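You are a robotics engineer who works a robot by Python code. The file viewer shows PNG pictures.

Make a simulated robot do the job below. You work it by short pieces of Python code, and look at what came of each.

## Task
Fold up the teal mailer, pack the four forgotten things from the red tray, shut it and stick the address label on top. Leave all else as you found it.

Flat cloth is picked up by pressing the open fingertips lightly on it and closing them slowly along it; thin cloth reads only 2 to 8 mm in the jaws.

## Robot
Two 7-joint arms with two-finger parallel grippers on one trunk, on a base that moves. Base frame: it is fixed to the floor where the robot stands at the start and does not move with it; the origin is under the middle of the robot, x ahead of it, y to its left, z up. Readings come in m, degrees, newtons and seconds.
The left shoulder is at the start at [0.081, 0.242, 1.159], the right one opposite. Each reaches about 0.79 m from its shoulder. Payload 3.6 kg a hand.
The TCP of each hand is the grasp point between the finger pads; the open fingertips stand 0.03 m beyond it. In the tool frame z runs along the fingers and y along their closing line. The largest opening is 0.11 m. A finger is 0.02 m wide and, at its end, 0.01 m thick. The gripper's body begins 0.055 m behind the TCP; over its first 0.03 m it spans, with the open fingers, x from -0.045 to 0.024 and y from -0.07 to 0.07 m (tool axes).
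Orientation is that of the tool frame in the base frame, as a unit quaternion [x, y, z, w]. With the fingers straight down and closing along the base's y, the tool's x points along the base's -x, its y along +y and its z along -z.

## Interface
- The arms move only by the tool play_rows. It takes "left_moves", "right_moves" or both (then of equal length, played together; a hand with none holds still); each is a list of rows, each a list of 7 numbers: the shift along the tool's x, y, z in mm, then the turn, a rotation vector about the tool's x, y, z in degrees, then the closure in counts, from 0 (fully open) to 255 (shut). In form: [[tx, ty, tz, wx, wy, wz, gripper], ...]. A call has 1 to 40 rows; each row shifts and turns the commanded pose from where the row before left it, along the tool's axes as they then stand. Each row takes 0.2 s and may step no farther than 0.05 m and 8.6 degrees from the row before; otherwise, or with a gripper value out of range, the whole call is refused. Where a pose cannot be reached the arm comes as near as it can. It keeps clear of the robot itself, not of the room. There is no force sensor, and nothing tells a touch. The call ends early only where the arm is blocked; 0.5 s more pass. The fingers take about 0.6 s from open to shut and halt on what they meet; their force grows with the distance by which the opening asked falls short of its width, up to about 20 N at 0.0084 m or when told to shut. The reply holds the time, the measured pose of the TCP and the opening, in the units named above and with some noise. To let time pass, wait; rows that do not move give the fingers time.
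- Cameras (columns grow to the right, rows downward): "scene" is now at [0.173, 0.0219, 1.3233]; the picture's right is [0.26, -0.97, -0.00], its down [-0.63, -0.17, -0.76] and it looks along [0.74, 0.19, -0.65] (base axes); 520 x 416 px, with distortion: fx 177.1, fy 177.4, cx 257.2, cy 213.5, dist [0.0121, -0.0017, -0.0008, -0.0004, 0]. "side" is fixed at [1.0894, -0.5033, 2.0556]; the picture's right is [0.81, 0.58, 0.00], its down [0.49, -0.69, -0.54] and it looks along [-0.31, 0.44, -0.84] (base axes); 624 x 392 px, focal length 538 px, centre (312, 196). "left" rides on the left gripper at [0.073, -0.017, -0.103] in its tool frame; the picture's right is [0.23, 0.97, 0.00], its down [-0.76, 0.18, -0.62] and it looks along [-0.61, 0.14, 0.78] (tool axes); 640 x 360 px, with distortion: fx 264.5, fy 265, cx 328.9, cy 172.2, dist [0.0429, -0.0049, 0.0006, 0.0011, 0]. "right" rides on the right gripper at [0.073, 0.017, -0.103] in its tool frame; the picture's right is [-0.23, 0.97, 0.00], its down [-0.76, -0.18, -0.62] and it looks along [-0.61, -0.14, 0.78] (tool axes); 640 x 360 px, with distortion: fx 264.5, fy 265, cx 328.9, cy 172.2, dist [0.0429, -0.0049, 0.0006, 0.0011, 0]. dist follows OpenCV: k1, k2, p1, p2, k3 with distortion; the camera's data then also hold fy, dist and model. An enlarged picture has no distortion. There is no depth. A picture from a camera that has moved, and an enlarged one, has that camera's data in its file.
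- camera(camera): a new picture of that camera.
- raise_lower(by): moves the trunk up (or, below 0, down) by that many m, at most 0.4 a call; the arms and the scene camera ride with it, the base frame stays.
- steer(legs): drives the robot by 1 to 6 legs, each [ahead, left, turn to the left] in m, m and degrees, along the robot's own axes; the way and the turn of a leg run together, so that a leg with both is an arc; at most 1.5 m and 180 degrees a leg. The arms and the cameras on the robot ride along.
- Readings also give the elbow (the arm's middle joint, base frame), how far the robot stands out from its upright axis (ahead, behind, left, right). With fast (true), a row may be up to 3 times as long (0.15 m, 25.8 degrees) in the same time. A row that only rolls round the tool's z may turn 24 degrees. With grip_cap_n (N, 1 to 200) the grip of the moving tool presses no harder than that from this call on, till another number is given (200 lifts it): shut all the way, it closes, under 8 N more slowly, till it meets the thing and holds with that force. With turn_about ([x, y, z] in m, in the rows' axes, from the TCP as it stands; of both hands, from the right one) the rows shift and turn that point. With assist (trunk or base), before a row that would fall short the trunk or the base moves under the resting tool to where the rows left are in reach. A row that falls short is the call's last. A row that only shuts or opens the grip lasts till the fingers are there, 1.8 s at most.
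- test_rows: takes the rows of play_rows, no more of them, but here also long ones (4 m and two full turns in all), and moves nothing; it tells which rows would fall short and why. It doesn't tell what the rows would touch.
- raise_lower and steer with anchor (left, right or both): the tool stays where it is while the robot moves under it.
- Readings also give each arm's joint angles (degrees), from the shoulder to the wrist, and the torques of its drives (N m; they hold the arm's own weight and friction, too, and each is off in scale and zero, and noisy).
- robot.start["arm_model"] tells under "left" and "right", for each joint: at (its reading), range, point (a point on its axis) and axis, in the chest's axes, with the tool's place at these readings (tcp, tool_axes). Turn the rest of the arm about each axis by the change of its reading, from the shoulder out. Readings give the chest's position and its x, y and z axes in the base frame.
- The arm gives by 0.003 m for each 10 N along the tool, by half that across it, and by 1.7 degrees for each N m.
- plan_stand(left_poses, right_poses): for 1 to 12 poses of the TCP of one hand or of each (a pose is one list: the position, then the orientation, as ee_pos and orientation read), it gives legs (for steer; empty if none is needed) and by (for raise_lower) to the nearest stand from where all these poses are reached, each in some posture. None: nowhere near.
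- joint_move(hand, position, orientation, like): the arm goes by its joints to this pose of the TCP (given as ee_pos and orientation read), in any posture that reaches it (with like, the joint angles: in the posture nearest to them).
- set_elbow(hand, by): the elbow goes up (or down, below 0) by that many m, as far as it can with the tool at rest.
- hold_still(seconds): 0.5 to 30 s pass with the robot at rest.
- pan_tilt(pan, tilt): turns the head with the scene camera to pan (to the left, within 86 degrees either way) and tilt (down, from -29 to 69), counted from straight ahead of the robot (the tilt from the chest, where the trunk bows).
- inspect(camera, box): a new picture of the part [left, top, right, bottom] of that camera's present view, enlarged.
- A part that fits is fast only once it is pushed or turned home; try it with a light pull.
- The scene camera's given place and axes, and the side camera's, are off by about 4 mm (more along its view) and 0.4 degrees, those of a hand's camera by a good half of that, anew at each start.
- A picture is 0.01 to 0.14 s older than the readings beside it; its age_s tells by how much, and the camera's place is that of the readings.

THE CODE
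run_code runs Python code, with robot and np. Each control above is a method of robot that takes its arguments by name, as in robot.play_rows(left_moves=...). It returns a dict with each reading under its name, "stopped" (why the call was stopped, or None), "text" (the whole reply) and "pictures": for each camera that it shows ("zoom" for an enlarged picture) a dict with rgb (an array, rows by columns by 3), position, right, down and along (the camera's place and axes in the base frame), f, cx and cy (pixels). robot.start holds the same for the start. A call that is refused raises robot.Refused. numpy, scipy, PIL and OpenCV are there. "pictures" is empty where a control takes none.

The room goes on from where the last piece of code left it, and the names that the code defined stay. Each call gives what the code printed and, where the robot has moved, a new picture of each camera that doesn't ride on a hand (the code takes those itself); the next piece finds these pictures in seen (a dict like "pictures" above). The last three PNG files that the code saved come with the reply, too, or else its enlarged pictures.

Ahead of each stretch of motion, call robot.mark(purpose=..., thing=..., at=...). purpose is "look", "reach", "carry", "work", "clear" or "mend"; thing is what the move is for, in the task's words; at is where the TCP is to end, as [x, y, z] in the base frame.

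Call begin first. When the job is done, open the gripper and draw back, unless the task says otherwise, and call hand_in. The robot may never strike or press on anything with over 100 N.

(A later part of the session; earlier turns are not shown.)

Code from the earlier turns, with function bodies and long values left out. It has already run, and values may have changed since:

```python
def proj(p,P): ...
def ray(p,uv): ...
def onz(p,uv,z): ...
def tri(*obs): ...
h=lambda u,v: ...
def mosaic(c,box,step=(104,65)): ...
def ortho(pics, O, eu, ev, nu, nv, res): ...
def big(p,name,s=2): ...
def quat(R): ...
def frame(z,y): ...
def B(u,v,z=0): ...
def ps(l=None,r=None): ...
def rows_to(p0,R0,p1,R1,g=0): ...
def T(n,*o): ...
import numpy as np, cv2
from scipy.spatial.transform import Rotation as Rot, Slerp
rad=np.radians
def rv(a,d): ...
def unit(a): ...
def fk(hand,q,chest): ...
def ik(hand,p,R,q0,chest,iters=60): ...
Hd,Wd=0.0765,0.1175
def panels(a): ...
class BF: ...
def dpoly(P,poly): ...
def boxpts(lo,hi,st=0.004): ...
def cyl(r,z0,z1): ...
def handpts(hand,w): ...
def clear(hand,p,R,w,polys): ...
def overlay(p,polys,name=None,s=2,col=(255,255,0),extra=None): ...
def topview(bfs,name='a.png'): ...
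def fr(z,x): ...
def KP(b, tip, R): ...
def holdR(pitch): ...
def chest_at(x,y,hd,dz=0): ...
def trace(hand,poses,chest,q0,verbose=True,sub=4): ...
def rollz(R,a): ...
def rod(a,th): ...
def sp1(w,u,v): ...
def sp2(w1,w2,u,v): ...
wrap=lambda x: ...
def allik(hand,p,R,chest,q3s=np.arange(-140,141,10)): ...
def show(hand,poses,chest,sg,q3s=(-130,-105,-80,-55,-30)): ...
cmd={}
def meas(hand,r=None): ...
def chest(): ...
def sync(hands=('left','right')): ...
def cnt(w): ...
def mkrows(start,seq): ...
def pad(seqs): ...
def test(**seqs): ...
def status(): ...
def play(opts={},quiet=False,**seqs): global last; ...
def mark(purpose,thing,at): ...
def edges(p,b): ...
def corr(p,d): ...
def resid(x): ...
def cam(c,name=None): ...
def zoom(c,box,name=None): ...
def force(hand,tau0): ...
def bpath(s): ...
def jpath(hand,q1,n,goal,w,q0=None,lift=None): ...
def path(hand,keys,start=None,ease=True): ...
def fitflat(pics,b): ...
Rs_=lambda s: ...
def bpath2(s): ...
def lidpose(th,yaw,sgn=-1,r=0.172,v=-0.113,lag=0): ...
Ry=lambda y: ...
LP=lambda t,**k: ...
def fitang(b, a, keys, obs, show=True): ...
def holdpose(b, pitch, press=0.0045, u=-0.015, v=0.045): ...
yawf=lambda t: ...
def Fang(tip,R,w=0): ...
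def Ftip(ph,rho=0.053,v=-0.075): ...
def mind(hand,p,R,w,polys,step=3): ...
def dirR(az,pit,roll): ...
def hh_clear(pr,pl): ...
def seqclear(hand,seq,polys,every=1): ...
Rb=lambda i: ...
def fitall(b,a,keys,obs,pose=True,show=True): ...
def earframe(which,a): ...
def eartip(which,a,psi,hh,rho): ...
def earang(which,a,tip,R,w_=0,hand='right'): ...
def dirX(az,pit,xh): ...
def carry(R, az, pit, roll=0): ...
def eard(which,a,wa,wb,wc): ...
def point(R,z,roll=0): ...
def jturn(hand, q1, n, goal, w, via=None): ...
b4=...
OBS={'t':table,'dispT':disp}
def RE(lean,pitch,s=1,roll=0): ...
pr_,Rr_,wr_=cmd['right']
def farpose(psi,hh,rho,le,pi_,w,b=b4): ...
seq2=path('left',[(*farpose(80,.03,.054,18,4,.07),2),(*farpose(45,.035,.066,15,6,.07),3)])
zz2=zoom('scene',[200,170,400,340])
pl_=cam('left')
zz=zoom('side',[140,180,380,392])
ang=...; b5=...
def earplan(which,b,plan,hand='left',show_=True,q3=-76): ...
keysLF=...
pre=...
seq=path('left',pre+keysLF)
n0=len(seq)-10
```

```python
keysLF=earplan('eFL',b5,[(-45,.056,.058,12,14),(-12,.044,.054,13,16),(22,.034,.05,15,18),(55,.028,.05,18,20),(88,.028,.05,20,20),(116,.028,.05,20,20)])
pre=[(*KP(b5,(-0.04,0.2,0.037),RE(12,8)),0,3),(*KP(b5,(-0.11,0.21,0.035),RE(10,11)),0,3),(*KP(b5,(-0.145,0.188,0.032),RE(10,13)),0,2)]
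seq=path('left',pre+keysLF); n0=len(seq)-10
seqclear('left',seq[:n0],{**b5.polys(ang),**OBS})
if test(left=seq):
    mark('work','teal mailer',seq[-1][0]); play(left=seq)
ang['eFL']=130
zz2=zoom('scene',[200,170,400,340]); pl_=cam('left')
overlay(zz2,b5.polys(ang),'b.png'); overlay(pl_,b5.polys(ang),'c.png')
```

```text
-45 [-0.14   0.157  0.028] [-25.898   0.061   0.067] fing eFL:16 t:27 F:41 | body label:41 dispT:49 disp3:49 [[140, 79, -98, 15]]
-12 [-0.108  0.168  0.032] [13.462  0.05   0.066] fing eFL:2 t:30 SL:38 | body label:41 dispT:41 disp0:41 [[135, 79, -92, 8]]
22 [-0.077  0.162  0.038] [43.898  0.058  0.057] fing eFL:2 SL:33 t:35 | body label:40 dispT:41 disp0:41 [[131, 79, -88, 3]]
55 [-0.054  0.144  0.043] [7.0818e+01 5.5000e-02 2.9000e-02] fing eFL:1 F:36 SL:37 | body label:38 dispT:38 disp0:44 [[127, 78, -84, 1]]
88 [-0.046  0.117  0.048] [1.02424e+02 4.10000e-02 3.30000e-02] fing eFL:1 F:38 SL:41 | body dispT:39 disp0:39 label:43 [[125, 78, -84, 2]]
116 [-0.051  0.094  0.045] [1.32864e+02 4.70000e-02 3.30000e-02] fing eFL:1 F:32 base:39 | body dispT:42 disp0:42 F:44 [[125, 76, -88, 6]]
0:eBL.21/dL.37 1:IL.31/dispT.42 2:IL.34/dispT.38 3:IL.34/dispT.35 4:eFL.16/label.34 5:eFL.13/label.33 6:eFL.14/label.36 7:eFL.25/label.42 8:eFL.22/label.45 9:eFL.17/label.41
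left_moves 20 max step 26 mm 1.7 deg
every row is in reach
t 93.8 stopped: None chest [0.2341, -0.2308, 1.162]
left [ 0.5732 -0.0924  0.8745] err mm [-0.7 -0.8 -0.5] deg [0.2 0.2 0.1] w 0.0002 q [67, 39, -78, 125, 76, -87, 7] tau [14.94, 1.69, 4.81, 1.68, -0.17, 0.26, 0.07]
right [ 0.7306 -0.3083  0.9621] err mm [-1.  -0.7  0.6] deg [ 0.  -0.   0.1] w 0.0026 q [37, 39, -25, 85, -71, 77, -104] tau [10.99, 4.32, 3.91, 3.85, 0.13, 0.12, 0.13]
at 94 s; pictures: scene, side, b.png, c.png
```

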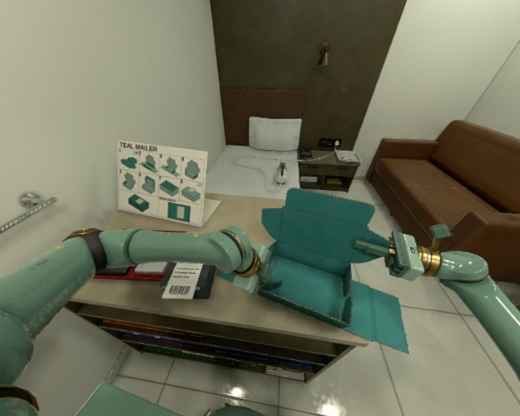

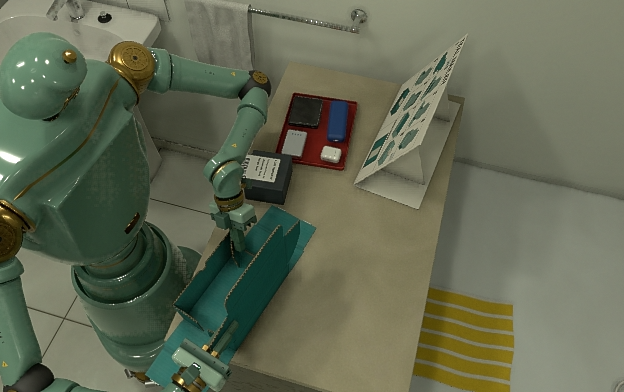

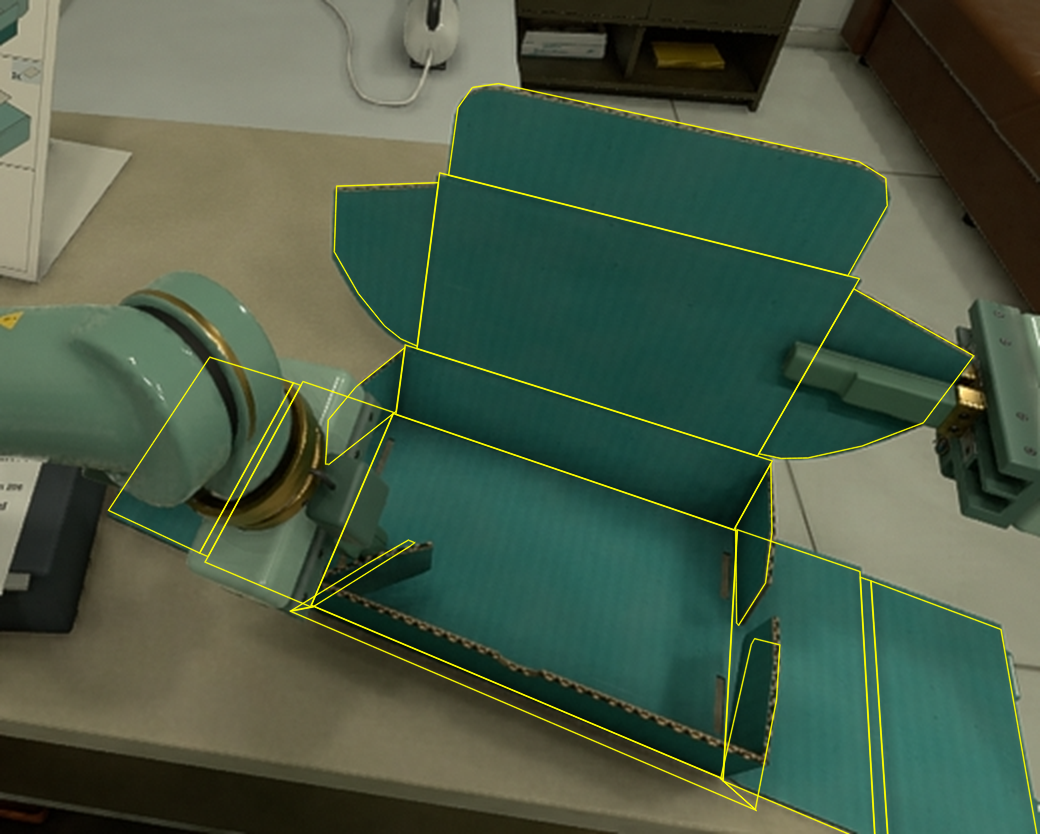

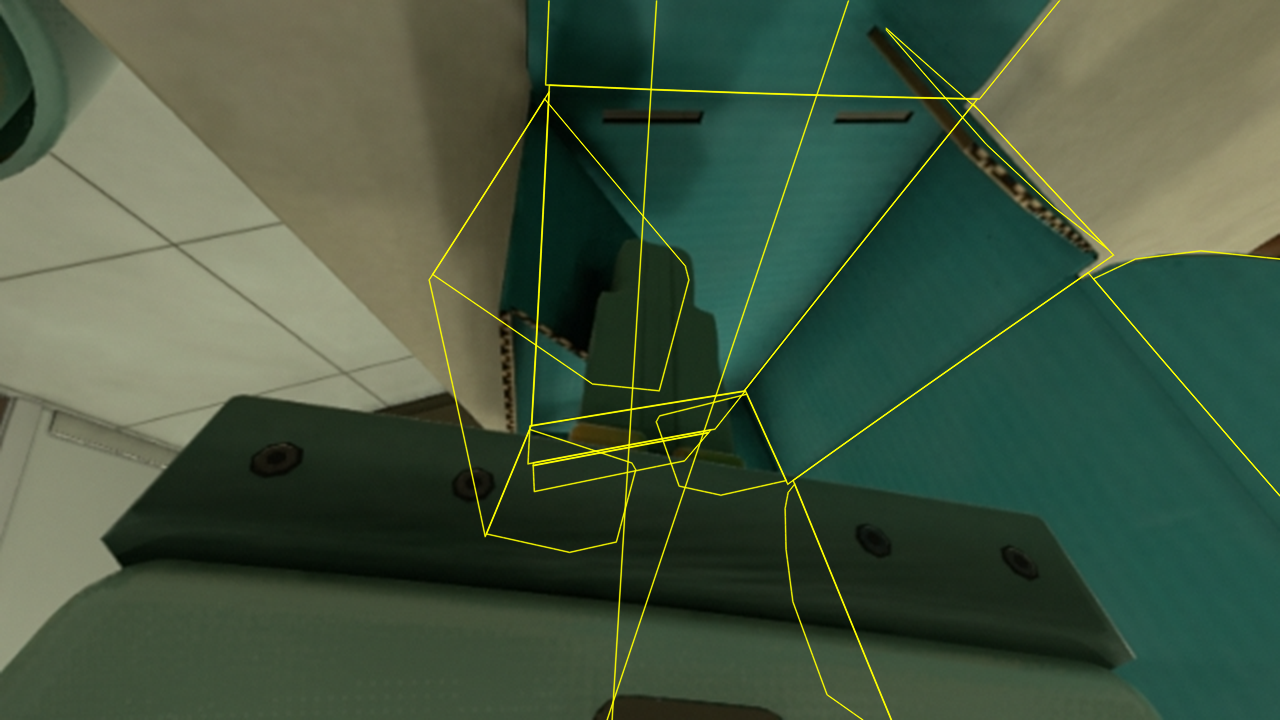

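```python
b5,ang=fitall(b5,{**ang,'F':79,'eFL':148},['F','eFL'],[(zz2,'slot','RB',h(726,575)),(pl_,'slot','LF',h(652,118)),(pl_,'slot','LB',h(873,118)),(zz2,'F',3,h(765,761)),(pl_,'F',2,h(508,312)),(zz2,'eFL',3,h(430,545)),(zz2,'IR',2,h(1002,628))])
Rs_=RE(12,0); U0=-0.001
keys=[(*KP(b5,(-0.04,0.125,0.04),RE(18,14)),0,2),(*KP(b5,(-0.03,0.165,0.028),RE(14,6)),0.02,3),(*KP(b5,(U0-0.005,0.168,0.016),Rs_),0.06,2),
      (*KP(b5,(U0,0.115,0.014),Rs_),0.06,3),(*KP(b5,(U0,0.08,0.014),Rs_),0.075,2),(*KP(b5,(U0,0.062,0.014),Rs_),0.11,3)]
seq=path('left',keys); seqclear('left',seq,{**b5.polys({**ang,'eFL':76}),**OBS})
print(clear('left',*seq[-1],b5.polys({**ang,'eFL':170,'eBL':170})),hh_clear(cmd['right'],seq[-1]))
test(left=seq)
```

```text
[ 0.6387 -0.1922  4.8196] {'F': 77.8, 'eFL': 139.7} res mm [-0.8  2.   0.3 -1.4  0.1 -1.4  3.3  2.3  1.4 -0.4 -0.4  0.1 -1.  -1.3]
0:eFL.0/dispT.40 1:eFL.0/dispT.40 2:eFL.1/dispT.42 3:eFL.14/label.43 4:eFL.22/label.43 5:eBL.14/dL.38 6:SL.14/dL.22 7:eBL.10/dL.18 8:eBL.0/dL.17 9:eFL.0/dL.16 10:eFL.7/dL.16 11:base.12/dL.16 12:base.12/dL.16 13:base.12/lid.16 14:B.9/lid.16
fing eBL:0 eFL:2 B:9 | body lid:16 dL:16 B:26 0.14483161047847362
left_moves 15 max step 22 mm 3.9 deg
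every row is in reach
at 94 s; pictures: scene, side
```

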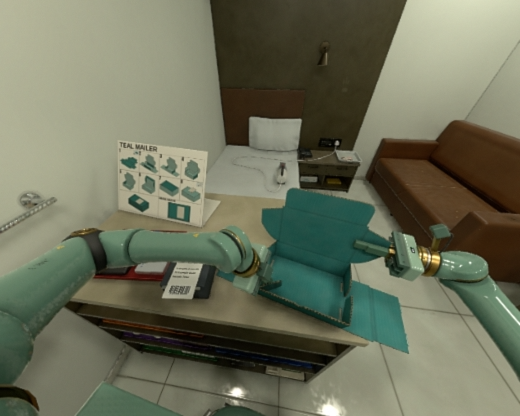

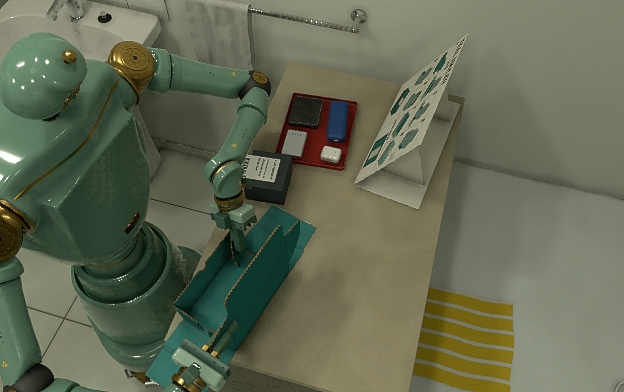

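```python
mark('work','teal mailer',seq[-1][0]); play(left=seq)
ang.update(eFL=170,eBL=170)
zz2=zoom('scene',[220,200,380,330]); pl_=cam('left'); zz=zoom('side',[160,190,340,330])
overlay(zz2,b5.polys(ang),'b.png'); overlay(pl_,b5.polys(ang),'c.png'); overlay(zz,b5.polys(ang),'a.png')
```

```text
t 97.2 stopped: None chest [0.2343, -0.2309, 1.162]
left [ 0.6324 -0.1258  0.8442] err mm [ 0.4 -1.5 -2.1] deg [ 0.   0.4 -0.1] w 0.1099 q [76, 20, -83, 93, 102, -95, 2] tau [21.23, -1.57, 5.48, 1.38, 0.09, 0.21, 0.15]
right [ 0.7307 -0.3084  0.962 ] err mm [-0.9 -0.8  0.5] deg [-0.1 -0.2  0.2] w 0.0026 q [37, 39, -25, 85, -71, 77, -104] tau [10.93, 4.46, 3.77, 3.68, 0.08, 0.02, 0.06]
at 97 s; pictures: scene, side, b.png, c.png, a.png
```

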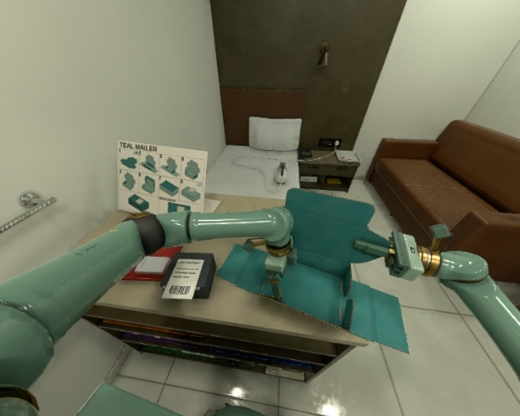

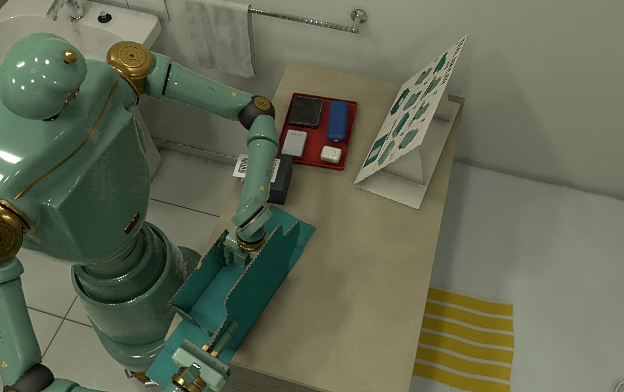

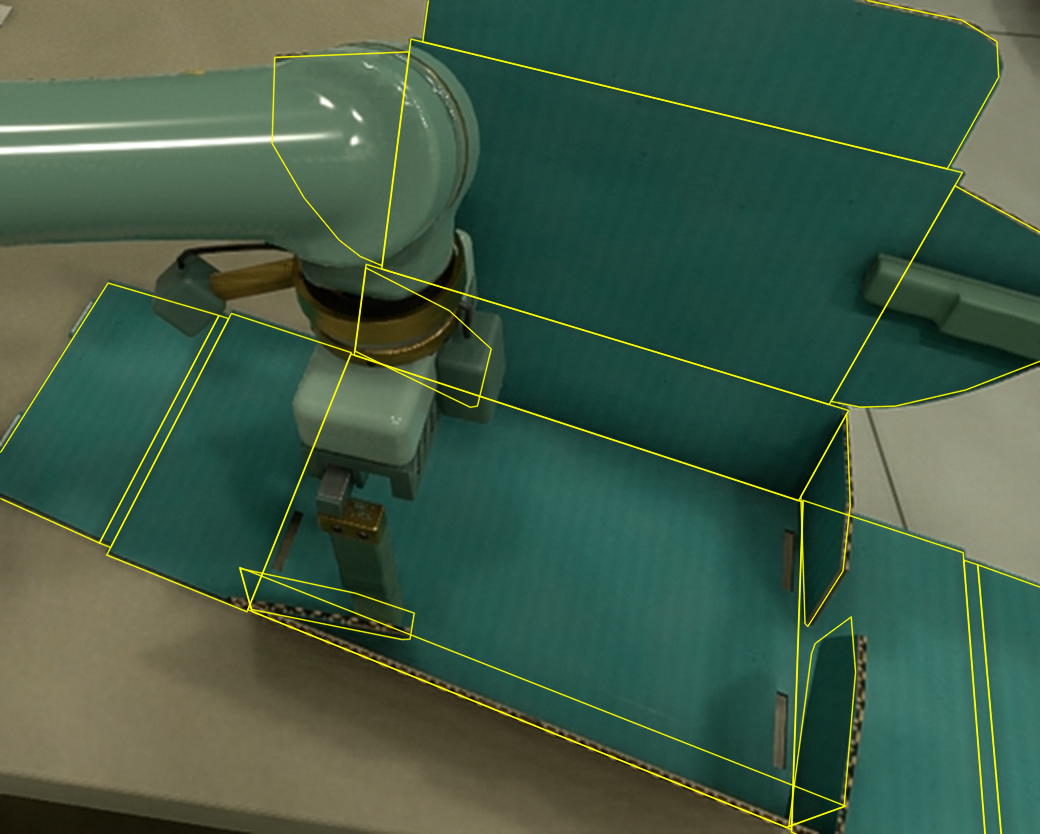

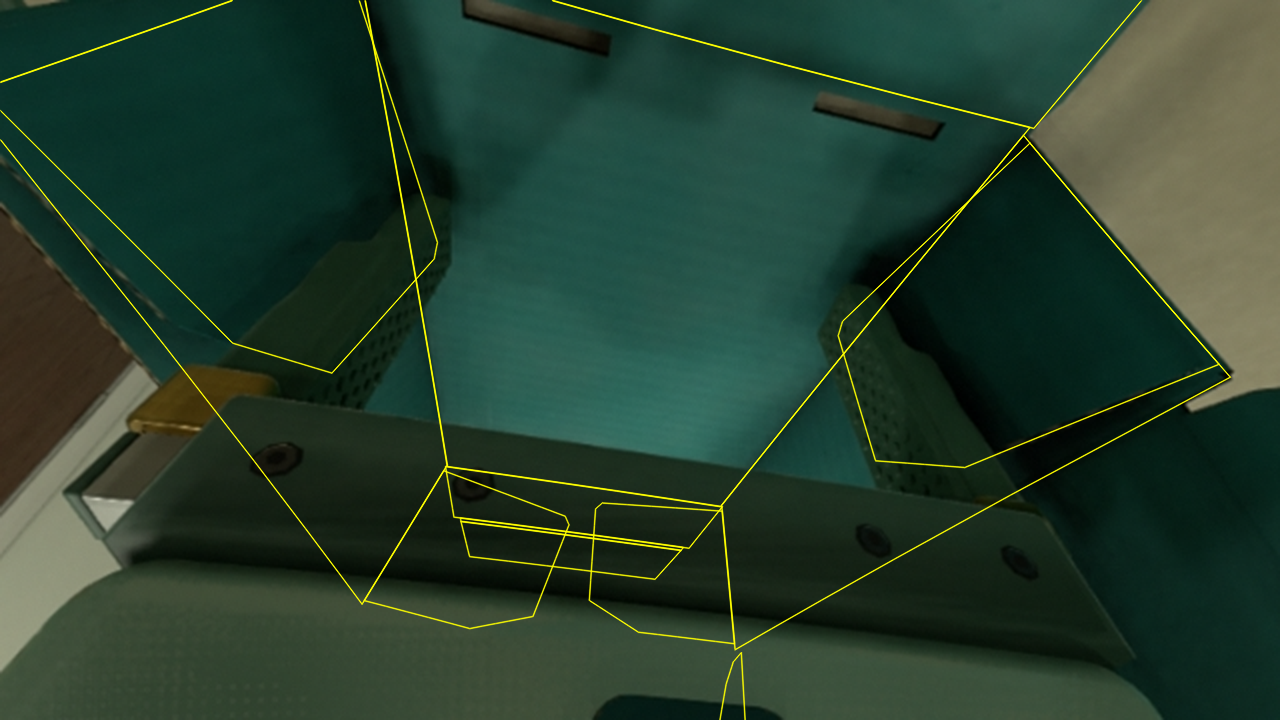

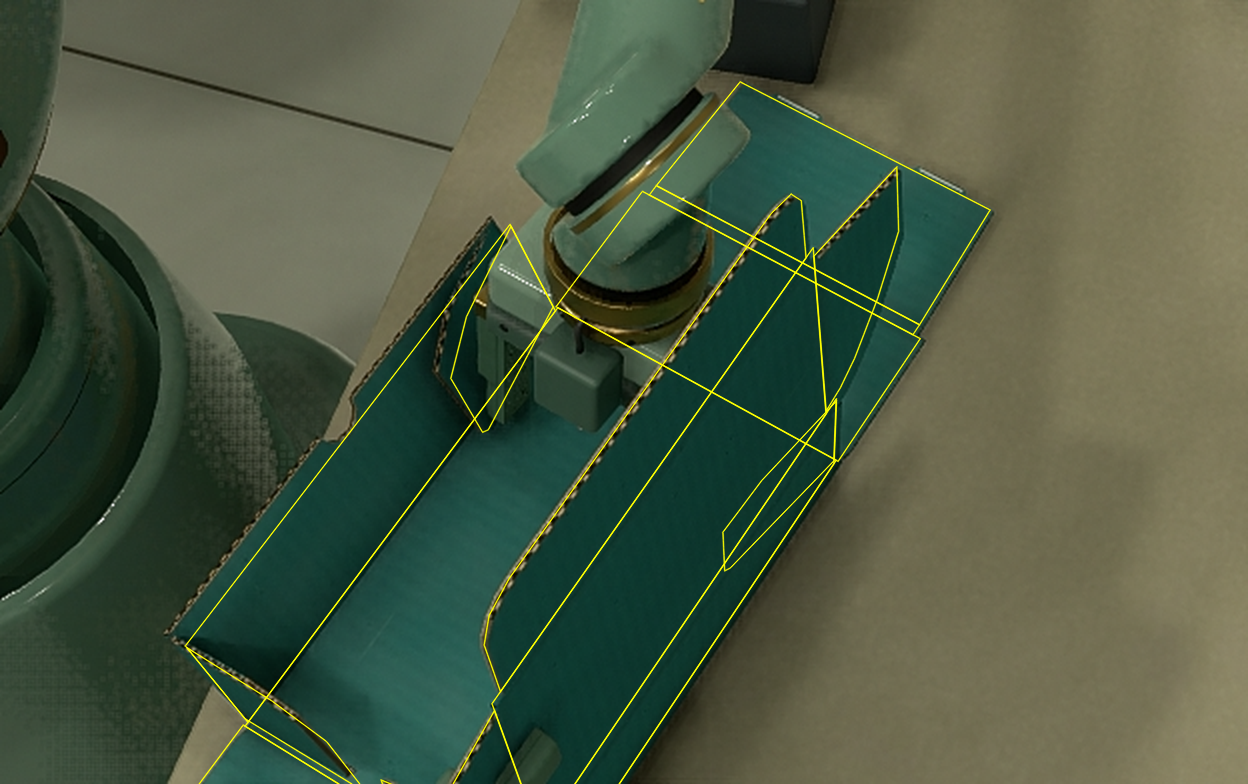

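```python
ang.update(F=68,eFL=87,eBL=87)
def Ypose(b,F,dz=0,s=0.034,pitch=35,v=0.1165):
    hh=0.069-0.0035*s/0.0475; f=rad(F); E=np.array([-Hd+s*np.sin(f)-hh*np.cos(f),v,-0.0012+s*np.cos(f)+hh*np.sin(f)+dz])
    R=holdR(pitch); return KP(b,E-R@[0.024,0,-0.085],R)
for F in(60,68,75,82,90): p,R=Ypose(b5,F); print(F,b5.inv(p+0.03*R[:,2]).round(4),clear('left',p,R,0.04,{**b5.polys({**ang,'F':F}),**OBS}))
sl=Slerp([0,1],Rot.from_matrix([Rs_,holdR(35)]))
keys=[(*KP(b5,(U0,0.085,0.035),Rs_),0.06,2),(*KP(b5,(-0.005,0.10,0.085),sl(0.12).as_matrix()),0.045,3),(*KP(b5,(-0.008,0.112,0.095),sl(0.75).as_matrix()),0.044,7),(*KP(b5,(-0.004,0.1165,0.07),holdR(35)),0.044,3),(*Ypose(b5,68,0.014),0.044,3)]
seq=path('left',keys); seqclear('left',seq,{**b5.polys(ang),**OBS})
if test(left=seq):
    mark('reach','teal mailer',Ypose(b5,90)[0]); play(left=seq)
zz2=zoom('scene',[220,200,380,330]); pl_=cam('left'); zz=zoom('side',[150,210,330,370])
overlay(zz2,b5.polys(ang),'b.png'); overlay(pl_,b5.polys(ang),'c.png'); overlay(zz,b5.polys(ang),'a.png')
```

```text
60 [-0.0119  0.1165  0.0175] fing base:12 SL:12 t:15 | body eFL:1 F:29 t:62
68 [-0.0015  0.1165  0.0173] fing base:12 SL:12 t:15 | body eFL:1 F:24 eBL:58
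75 [0.0075 0.1165 0.016 ] fing base:10 SL:10 t:13 | body eFL:1 F:21 eBL:52
82 [0.0163 0.1165 0.0135] fing base:8 SL:8 t:11 | body eFL:1 F:17 eBL:45
90 [0.0259 0.1165 0.0094] fing base:4 SL:4 t:7 | body eFL:1 F:15 eBL:36
0:base.20/dL.16 1:eFL.14/dL.17 2:eBL.11/lid.18 3:eBL.10/lid.22 4:eFL.15/dL.25 5:eFL.16/dL.29 6:eFL.18/dL.35 7:eFL.20/dL.42 8:eFL.22/dL.51 9:eFL.24/dL.60 10:eFL.25/dL.70 11:eFL.27/dL.80 12:eFL.28/eFL.83 13:eFL.28/eFL.80 14:eFL.27/eFL.72 15:eFL.23/eFL.63 16:eFL.21/eFL.54 17:eFL.19/eFL.41 18:eFL.19/eFL.25 19:eBL.19/eFL.16
left_moves 20 max step 22 mm 8.2 deg
every row is in reach
t 101.6 stopped: None chest [0.2342, -0.231, 1.162]
left [ 0.6089 -0.0777  0.8557] err mm [-1.4 -0.  -3.2] deg [-0.   0.3  0.1] w 0.0444 q [72, 30, -91, 121, 60, -105, 118] tau [16.56, 0.65, 5.33, 1.84, -0.8, -0.19, 0.04]
right [ 0.7306 -0.3084  0.962 ] err mm [-1.  -0.8  0.5] deg [ 0.  -0.1  0.1] w 0.0026 q [37, 39, -25, 86, -71, 77, -104] tau [11.16, 4.28, 3.88, 3.28, 0.09, 0.01, 0.07]
at 102 s; pictures: scene, side, b.png, c.png, a.png
```

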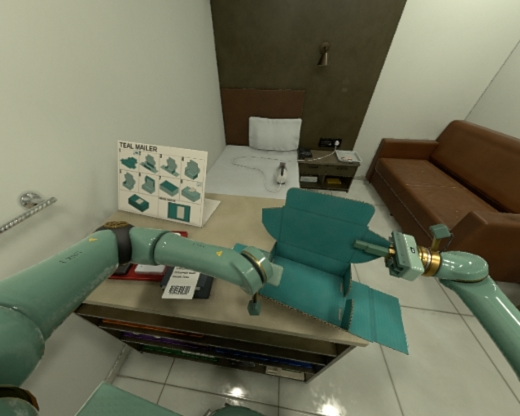

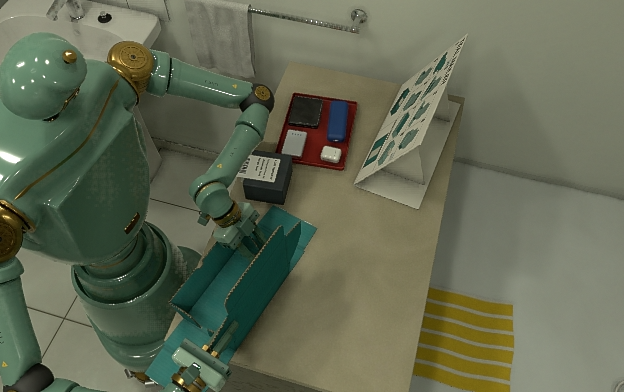

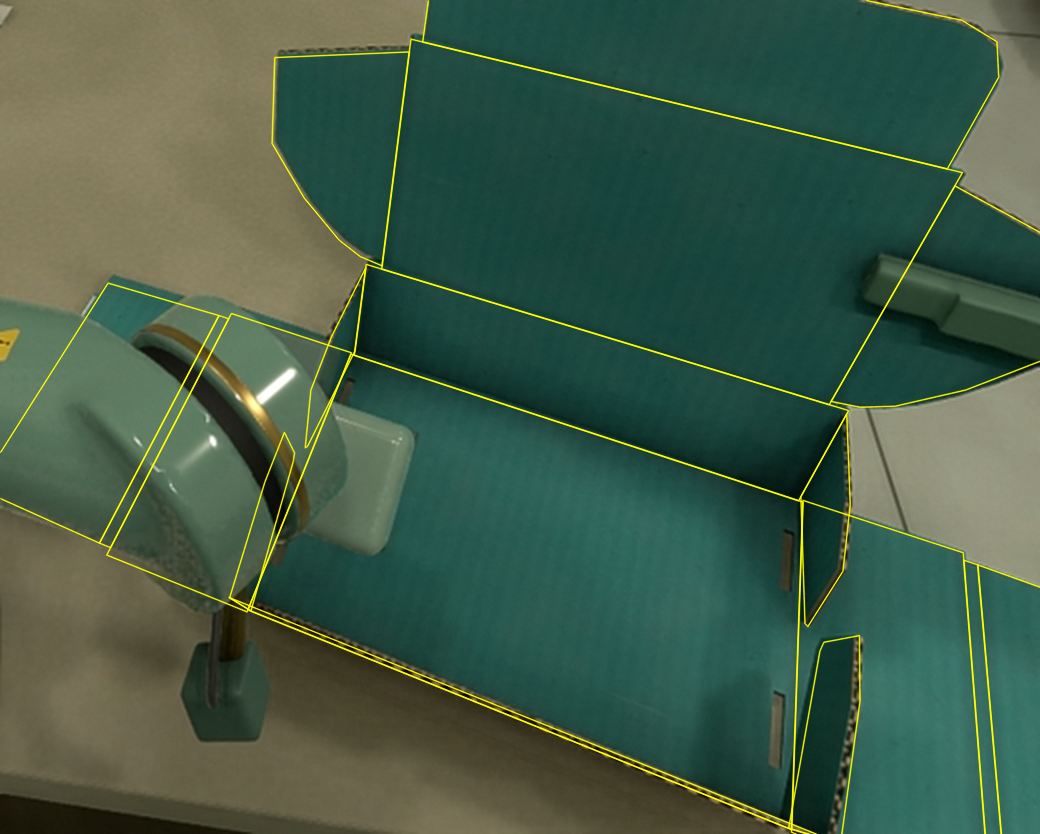

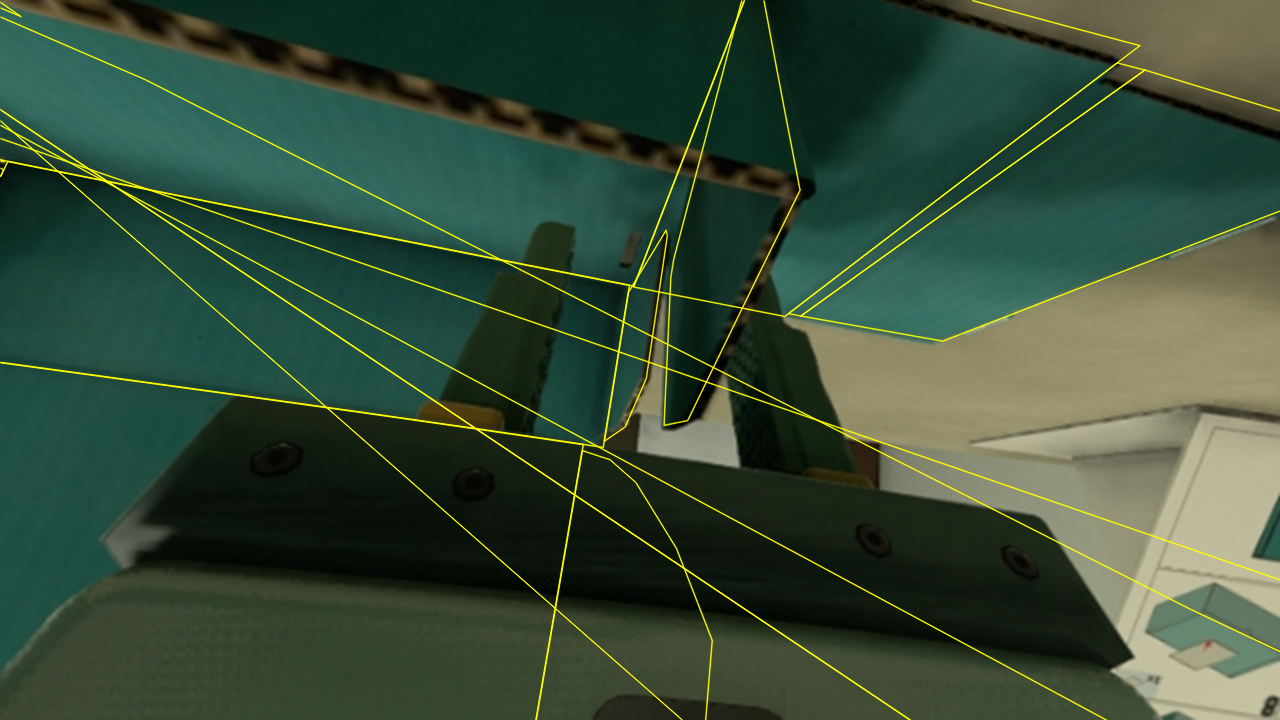

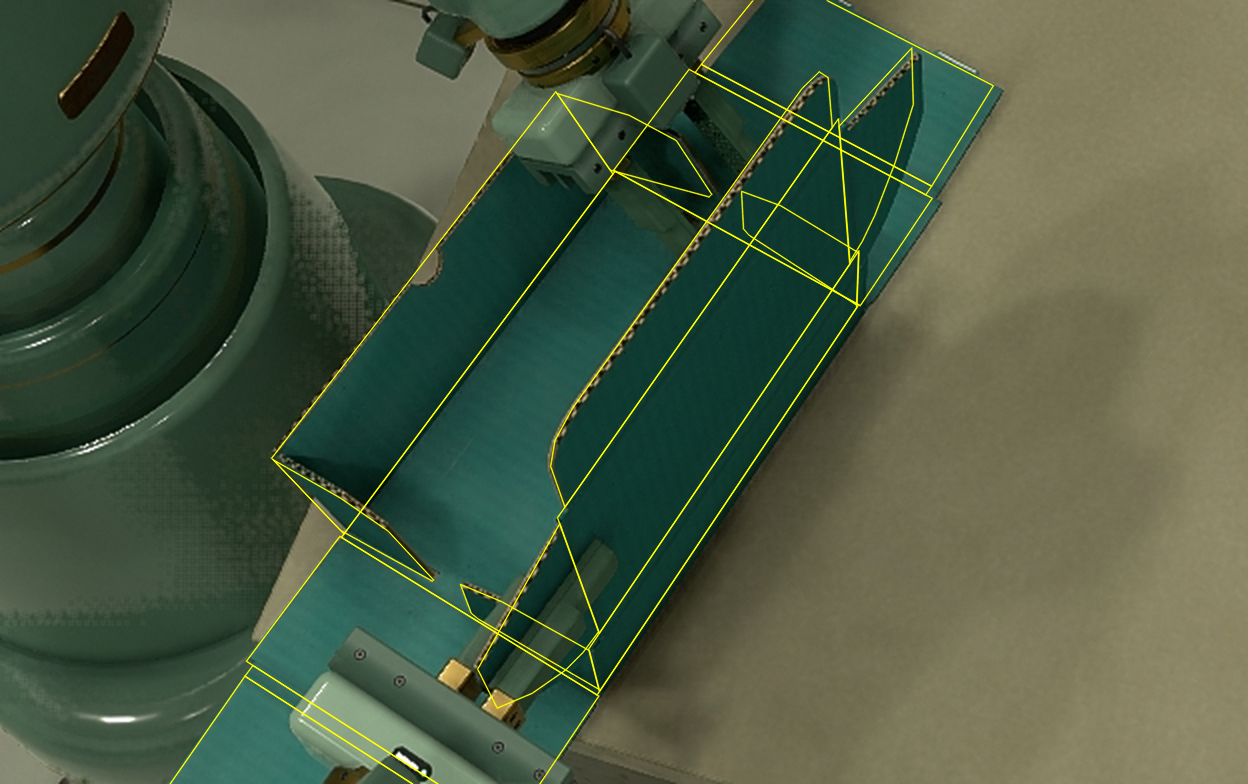

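```python
import inspect as _ins
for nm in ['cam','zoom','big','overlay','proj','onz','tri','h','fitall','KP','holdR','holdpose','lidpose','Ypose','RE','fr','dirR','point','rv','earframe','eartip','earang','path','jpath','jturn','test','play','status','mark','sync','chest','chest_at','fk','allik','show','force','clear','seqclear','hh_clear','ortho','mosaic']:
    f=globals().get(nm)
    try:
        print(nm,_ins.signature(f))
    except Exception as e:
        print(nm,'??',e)
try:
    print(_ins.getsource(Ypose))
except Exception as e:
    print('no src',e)
status()
print(ang)
print(b5.__dict__)
```

```text
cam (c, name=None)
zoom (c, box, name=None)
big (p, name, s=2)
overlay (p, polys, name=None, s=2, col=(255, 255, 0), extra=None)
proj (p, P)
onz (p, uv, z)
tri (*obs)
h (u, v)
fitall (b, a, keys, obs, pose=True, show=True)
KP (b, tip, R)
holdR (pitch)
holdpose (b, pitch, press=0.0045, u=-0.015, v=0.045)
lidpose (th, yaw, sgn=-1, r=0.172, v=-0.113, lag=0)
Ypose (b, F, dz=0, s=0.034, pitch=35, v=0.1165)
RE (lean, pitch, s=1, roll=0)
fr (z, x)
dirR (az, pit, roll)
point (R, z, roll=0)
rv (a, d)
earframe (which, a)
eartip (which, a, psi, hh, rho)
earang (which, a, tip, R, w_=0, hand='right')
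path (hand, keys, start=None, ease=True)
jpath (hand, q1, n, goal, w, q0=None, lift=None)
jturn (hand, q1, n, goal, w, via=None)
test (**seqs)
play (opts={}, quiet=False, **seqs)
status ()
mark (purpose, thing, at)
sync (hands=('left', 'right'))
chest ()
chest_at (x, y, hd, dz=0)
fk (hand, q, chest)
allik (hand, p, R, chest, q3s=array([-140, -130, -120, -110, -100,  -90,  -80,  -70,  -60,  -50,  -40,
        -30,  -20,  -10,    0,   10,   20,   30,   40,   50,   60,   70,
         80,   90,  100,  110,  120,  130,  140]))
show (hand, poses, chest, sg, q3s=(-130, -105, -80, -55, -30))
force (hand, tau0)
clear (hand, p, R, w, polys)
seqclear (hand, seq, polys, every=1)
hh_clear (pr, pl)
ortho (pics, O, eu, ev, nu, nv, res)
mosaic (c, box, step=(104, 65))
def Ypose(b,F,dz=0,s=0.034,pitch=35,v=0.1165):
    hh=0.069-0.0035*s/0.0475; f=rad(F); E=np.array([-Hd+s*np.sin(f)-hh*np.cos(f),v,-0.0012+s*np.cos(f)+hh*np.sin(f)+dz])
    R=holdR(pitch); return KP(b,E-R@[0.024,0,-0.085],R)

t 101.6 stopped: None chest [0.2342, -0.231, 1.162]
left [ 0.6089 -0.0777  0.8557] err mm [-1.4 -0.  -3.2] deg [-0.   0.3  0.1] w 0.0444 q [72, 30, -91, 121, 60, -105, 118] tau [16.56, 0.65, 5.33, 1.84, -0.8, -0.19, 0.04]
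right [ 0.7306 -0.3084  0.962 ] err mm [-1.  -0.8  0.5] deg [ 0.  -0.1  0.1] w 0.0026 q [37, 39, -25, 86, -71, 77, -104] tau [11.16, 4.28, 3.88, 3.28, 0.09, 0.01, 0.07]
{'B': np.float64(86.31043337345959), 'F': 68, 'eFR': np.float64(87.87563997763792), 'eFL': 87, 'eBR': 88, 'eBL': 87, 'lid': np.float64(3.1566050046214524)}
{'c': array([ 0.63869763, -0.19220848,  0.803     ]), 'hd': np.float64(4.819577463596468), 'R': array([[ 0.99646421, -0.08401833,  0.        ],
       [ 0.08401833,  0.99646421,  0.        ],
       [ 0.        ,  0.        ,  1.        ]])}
at 102 s; pictures: none, as the robot has not moved
```

```python
ps=cam('scene'); pS=cam('side'); pl=cam('left'); pr=cam('right')
overlay(ps,b5.polys(ang),'a.png'); overlay(pS,b5.polys(ang),'b.png'); overlay(pl,b5.polys(ang),'c.png')
```

```text
at 102 s; pictures: a.png, b.png, c.png
```

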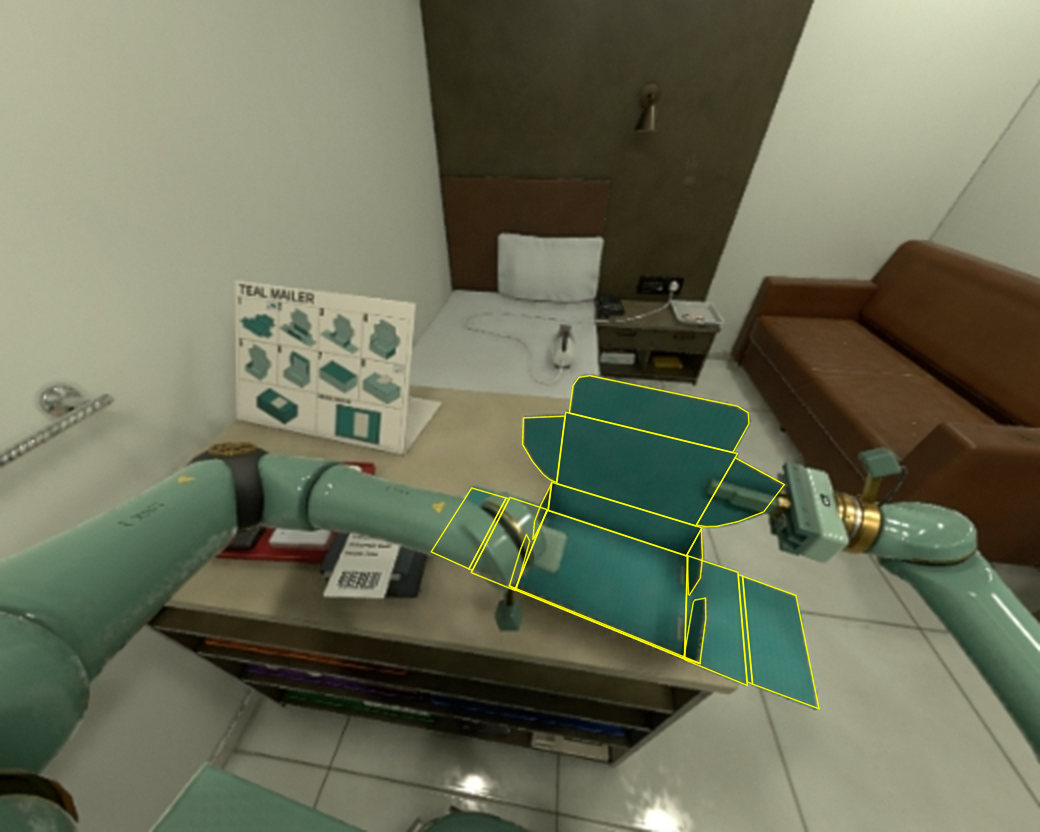

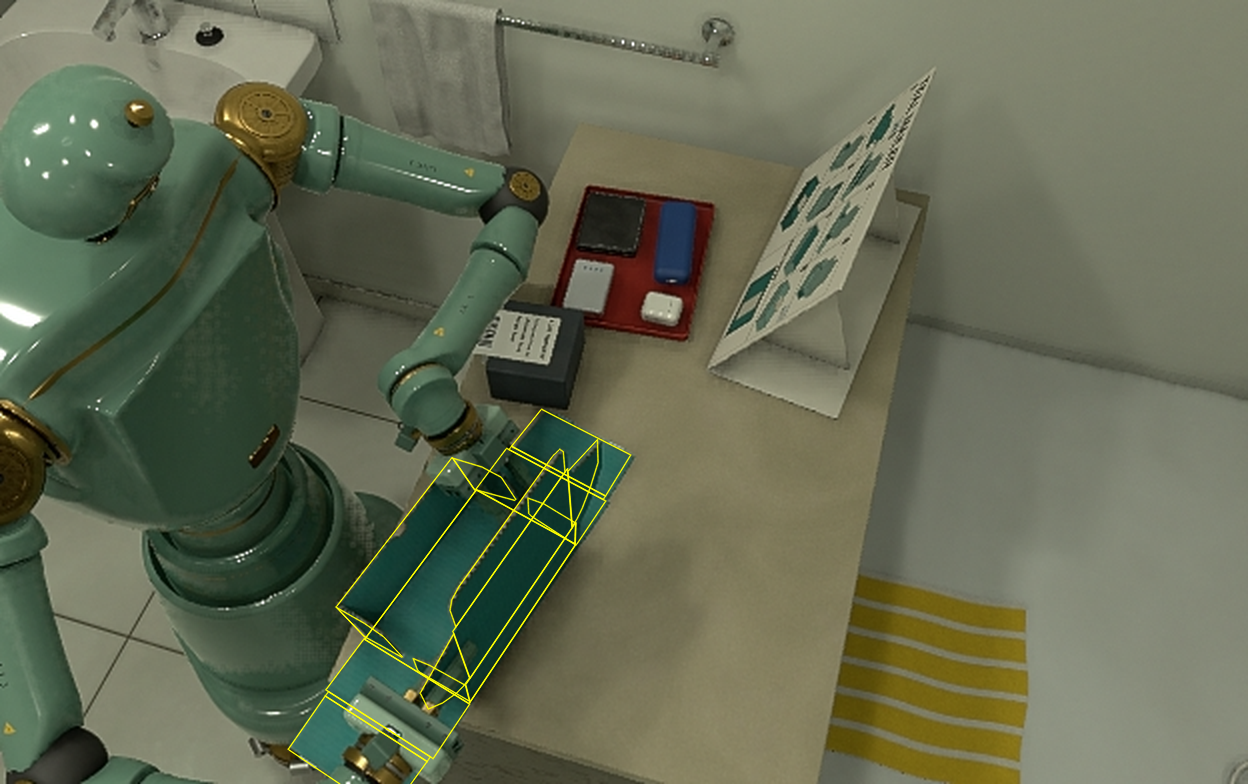

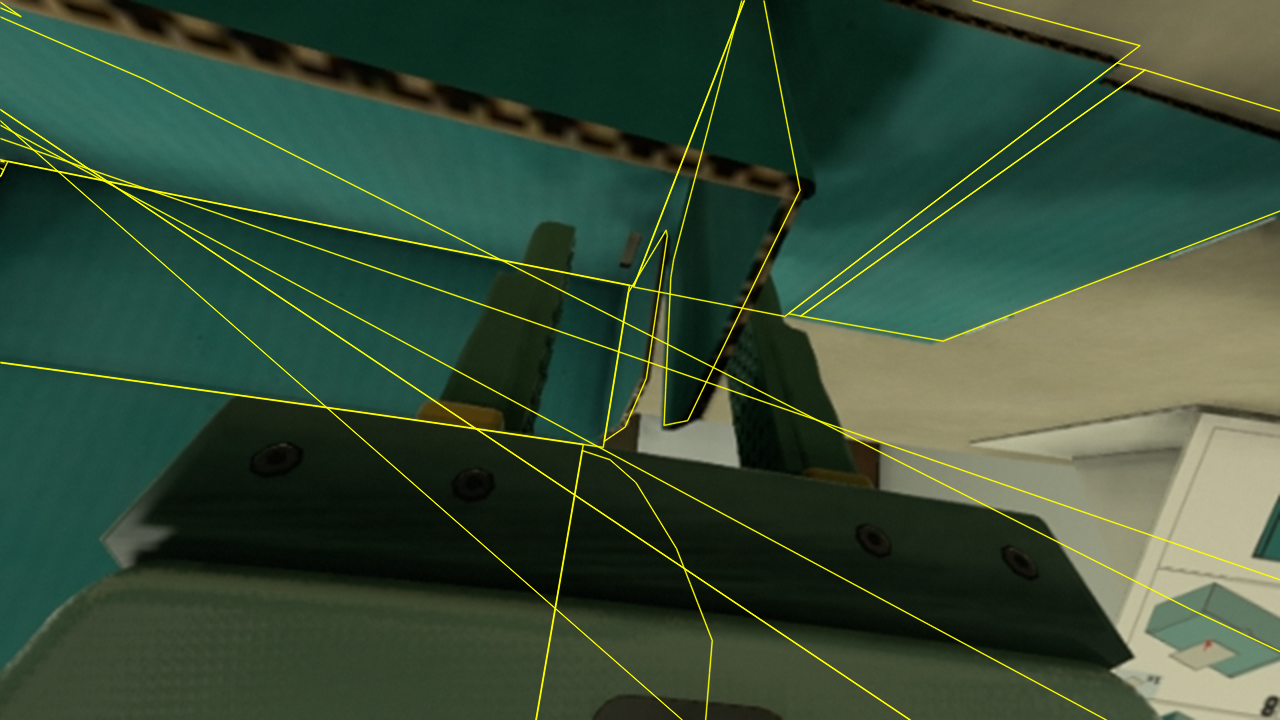

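```python
z1=zoom('scene',(200,170,420,360)); z2=zoom('side',(130,190,340,392))
overlay(z1,b5.polys(ang),'a.png'); overlay(z2,b5.polys(ang),'b.png'); big(pr,'c.png')
P=b5.polys(ang)
for k,v in P.items(): print(k,np.array([b5.inv(x) for x in v]).round(4).tolist())
```

```text
base [[-0.0765, -0.1175, 0.0], [0.0765, -0.1175, 0.0], [0.0765, 0.1175, 0.0], [-0.0765, 0.1175, 0.0]]
F [[-0.0765, -0.1155, 0.0], [-0.0765, 0.1155, 0.0], [-0.1029, 0.1155, 0.0654], [-0.1029, -0.1155, 0.0654]]
B [[0.0765, -0.1155, 0.0], [0.0765, 0.1155, 0.0], [0.0811, 0.1155, 0.0714], [0.0811, -0.1155, 0.0714]]
lid [[0.0811, -0.1072, 0.0714], [0.0811, 0.1072, 0.0714], [0.0825, 0.1072, 0.2203], [0.0825, -0.1072, 0.2203]]
tuck [[0.0825, -0.102, 0.2203], [0.0825, 0.102, 0.2203], [0.0829, 0.102, 0.2653], [0.083, 0.096, 0.2793], [0.0831, 0.083, 0.2848], [0.0831, -0.083, 0.2848], [0.083, -0.096, 0.2793], [0.0829, -0.102, 0.2653]]
eFL [[-0.0778, 0.1155, 0.0032], [-0.0144, 0.1191, 0.0289], [-0.0125, 0.1193, 0.0334], [-0.0295, 0.1193, 0.0756], [-0.0571, 0.118, 0.0785], [-0.1023, 0.1155, 0.064]]
eBL [[0.0767, 0.1155, 0.0035], [0.0085, 0.1191, 0.0079], [0.0052, 0.1193, 0.0116], [0.0081, 0.1193, 0.057], [0.0334, 0.118, 0.0684], [0.0809, 0.1155, 0.0689]]
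dL [[0.0811, 0.1072, 0.0739], [0.0811, 0.119, 0.0759], [0.0812, 0.131, 0.0834], [0.0814, 0.151, 0.1064], [0.0817, 0.169, 0.1373], [0.0822, 0.169, 0.1913], [0.0824, 0.1072, 0.2133]]
SL [[-0.0775, 0.1175, 0.0], [0.0775, 0.1175, 0.0], [0.0775, 0.1895, 0.0], [-0.0775, 0.1895, 0.0]]
brL [[-0.0735, 0.1895, 0.0], [0.0735, 0.1895, 0.0], [0.0735, 0.1955, 0.0], [-0.0735, 0.1955, 0.0]]
IL [[-0.0735, 0.1955, 0.0], [0.0735, 0.1955, 0.0], [0.0708, 0.265, 0.0], [-0.0708, 0.265, 0.0]]
eFR [[-0.0778, -0.1155, 0.0032], [-0.0143, -0.118, 0.0289], [-0.0124, -0.1182, 0.0334], [-0.0295, -0.1182, 0.0756], [-0.057, -0.1173, 0.0785], [-0.1023, -0.1155, 0.064]]
eBR [[0.0767, -0.1155, 0.0035], [0.0084, -0.1179, 0.0079], [0.0051, -0.118, 0.0116], [0.0081, -0.118, 0.057], [0.0333, -0.1172, 0.0684], [0.0809, -0.1155, 0.0689]]
dR [[0.0811, -0.1072, 0.0739], [0.0811, -0.119, 0.0759], [0.0812, -0.131, 0.0834], [0.0814, -0.151, 0.1064], [0.0817, -0.169, 0.1373], [0.0822, -0.169, 0.1913], [0.0824, -0.1072, 0.2133]]
SR [[-0.0775, -0.1175, 0.0], [0.0775, -0.1175, 0.0], [0.0775, -0.1895, 0.0], [-0.0775, -0.1895, 0.0]]
brR [[-0.0735, -0.1895, 0.0], [0.0735, -0.1895, 0.0], [0.0735, -0.1955, 0.0], [-0.0735, -0.1955, 0.0]]
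IR [[-0.0735, -0.1955, 0.0], [0.0735, -0.1955, 0.0], [0.0708, -0.265, 0.0], [-0.0708, -0.265, 0.0]]
at 102 s; pictures: a.png, b.png, c.png
```

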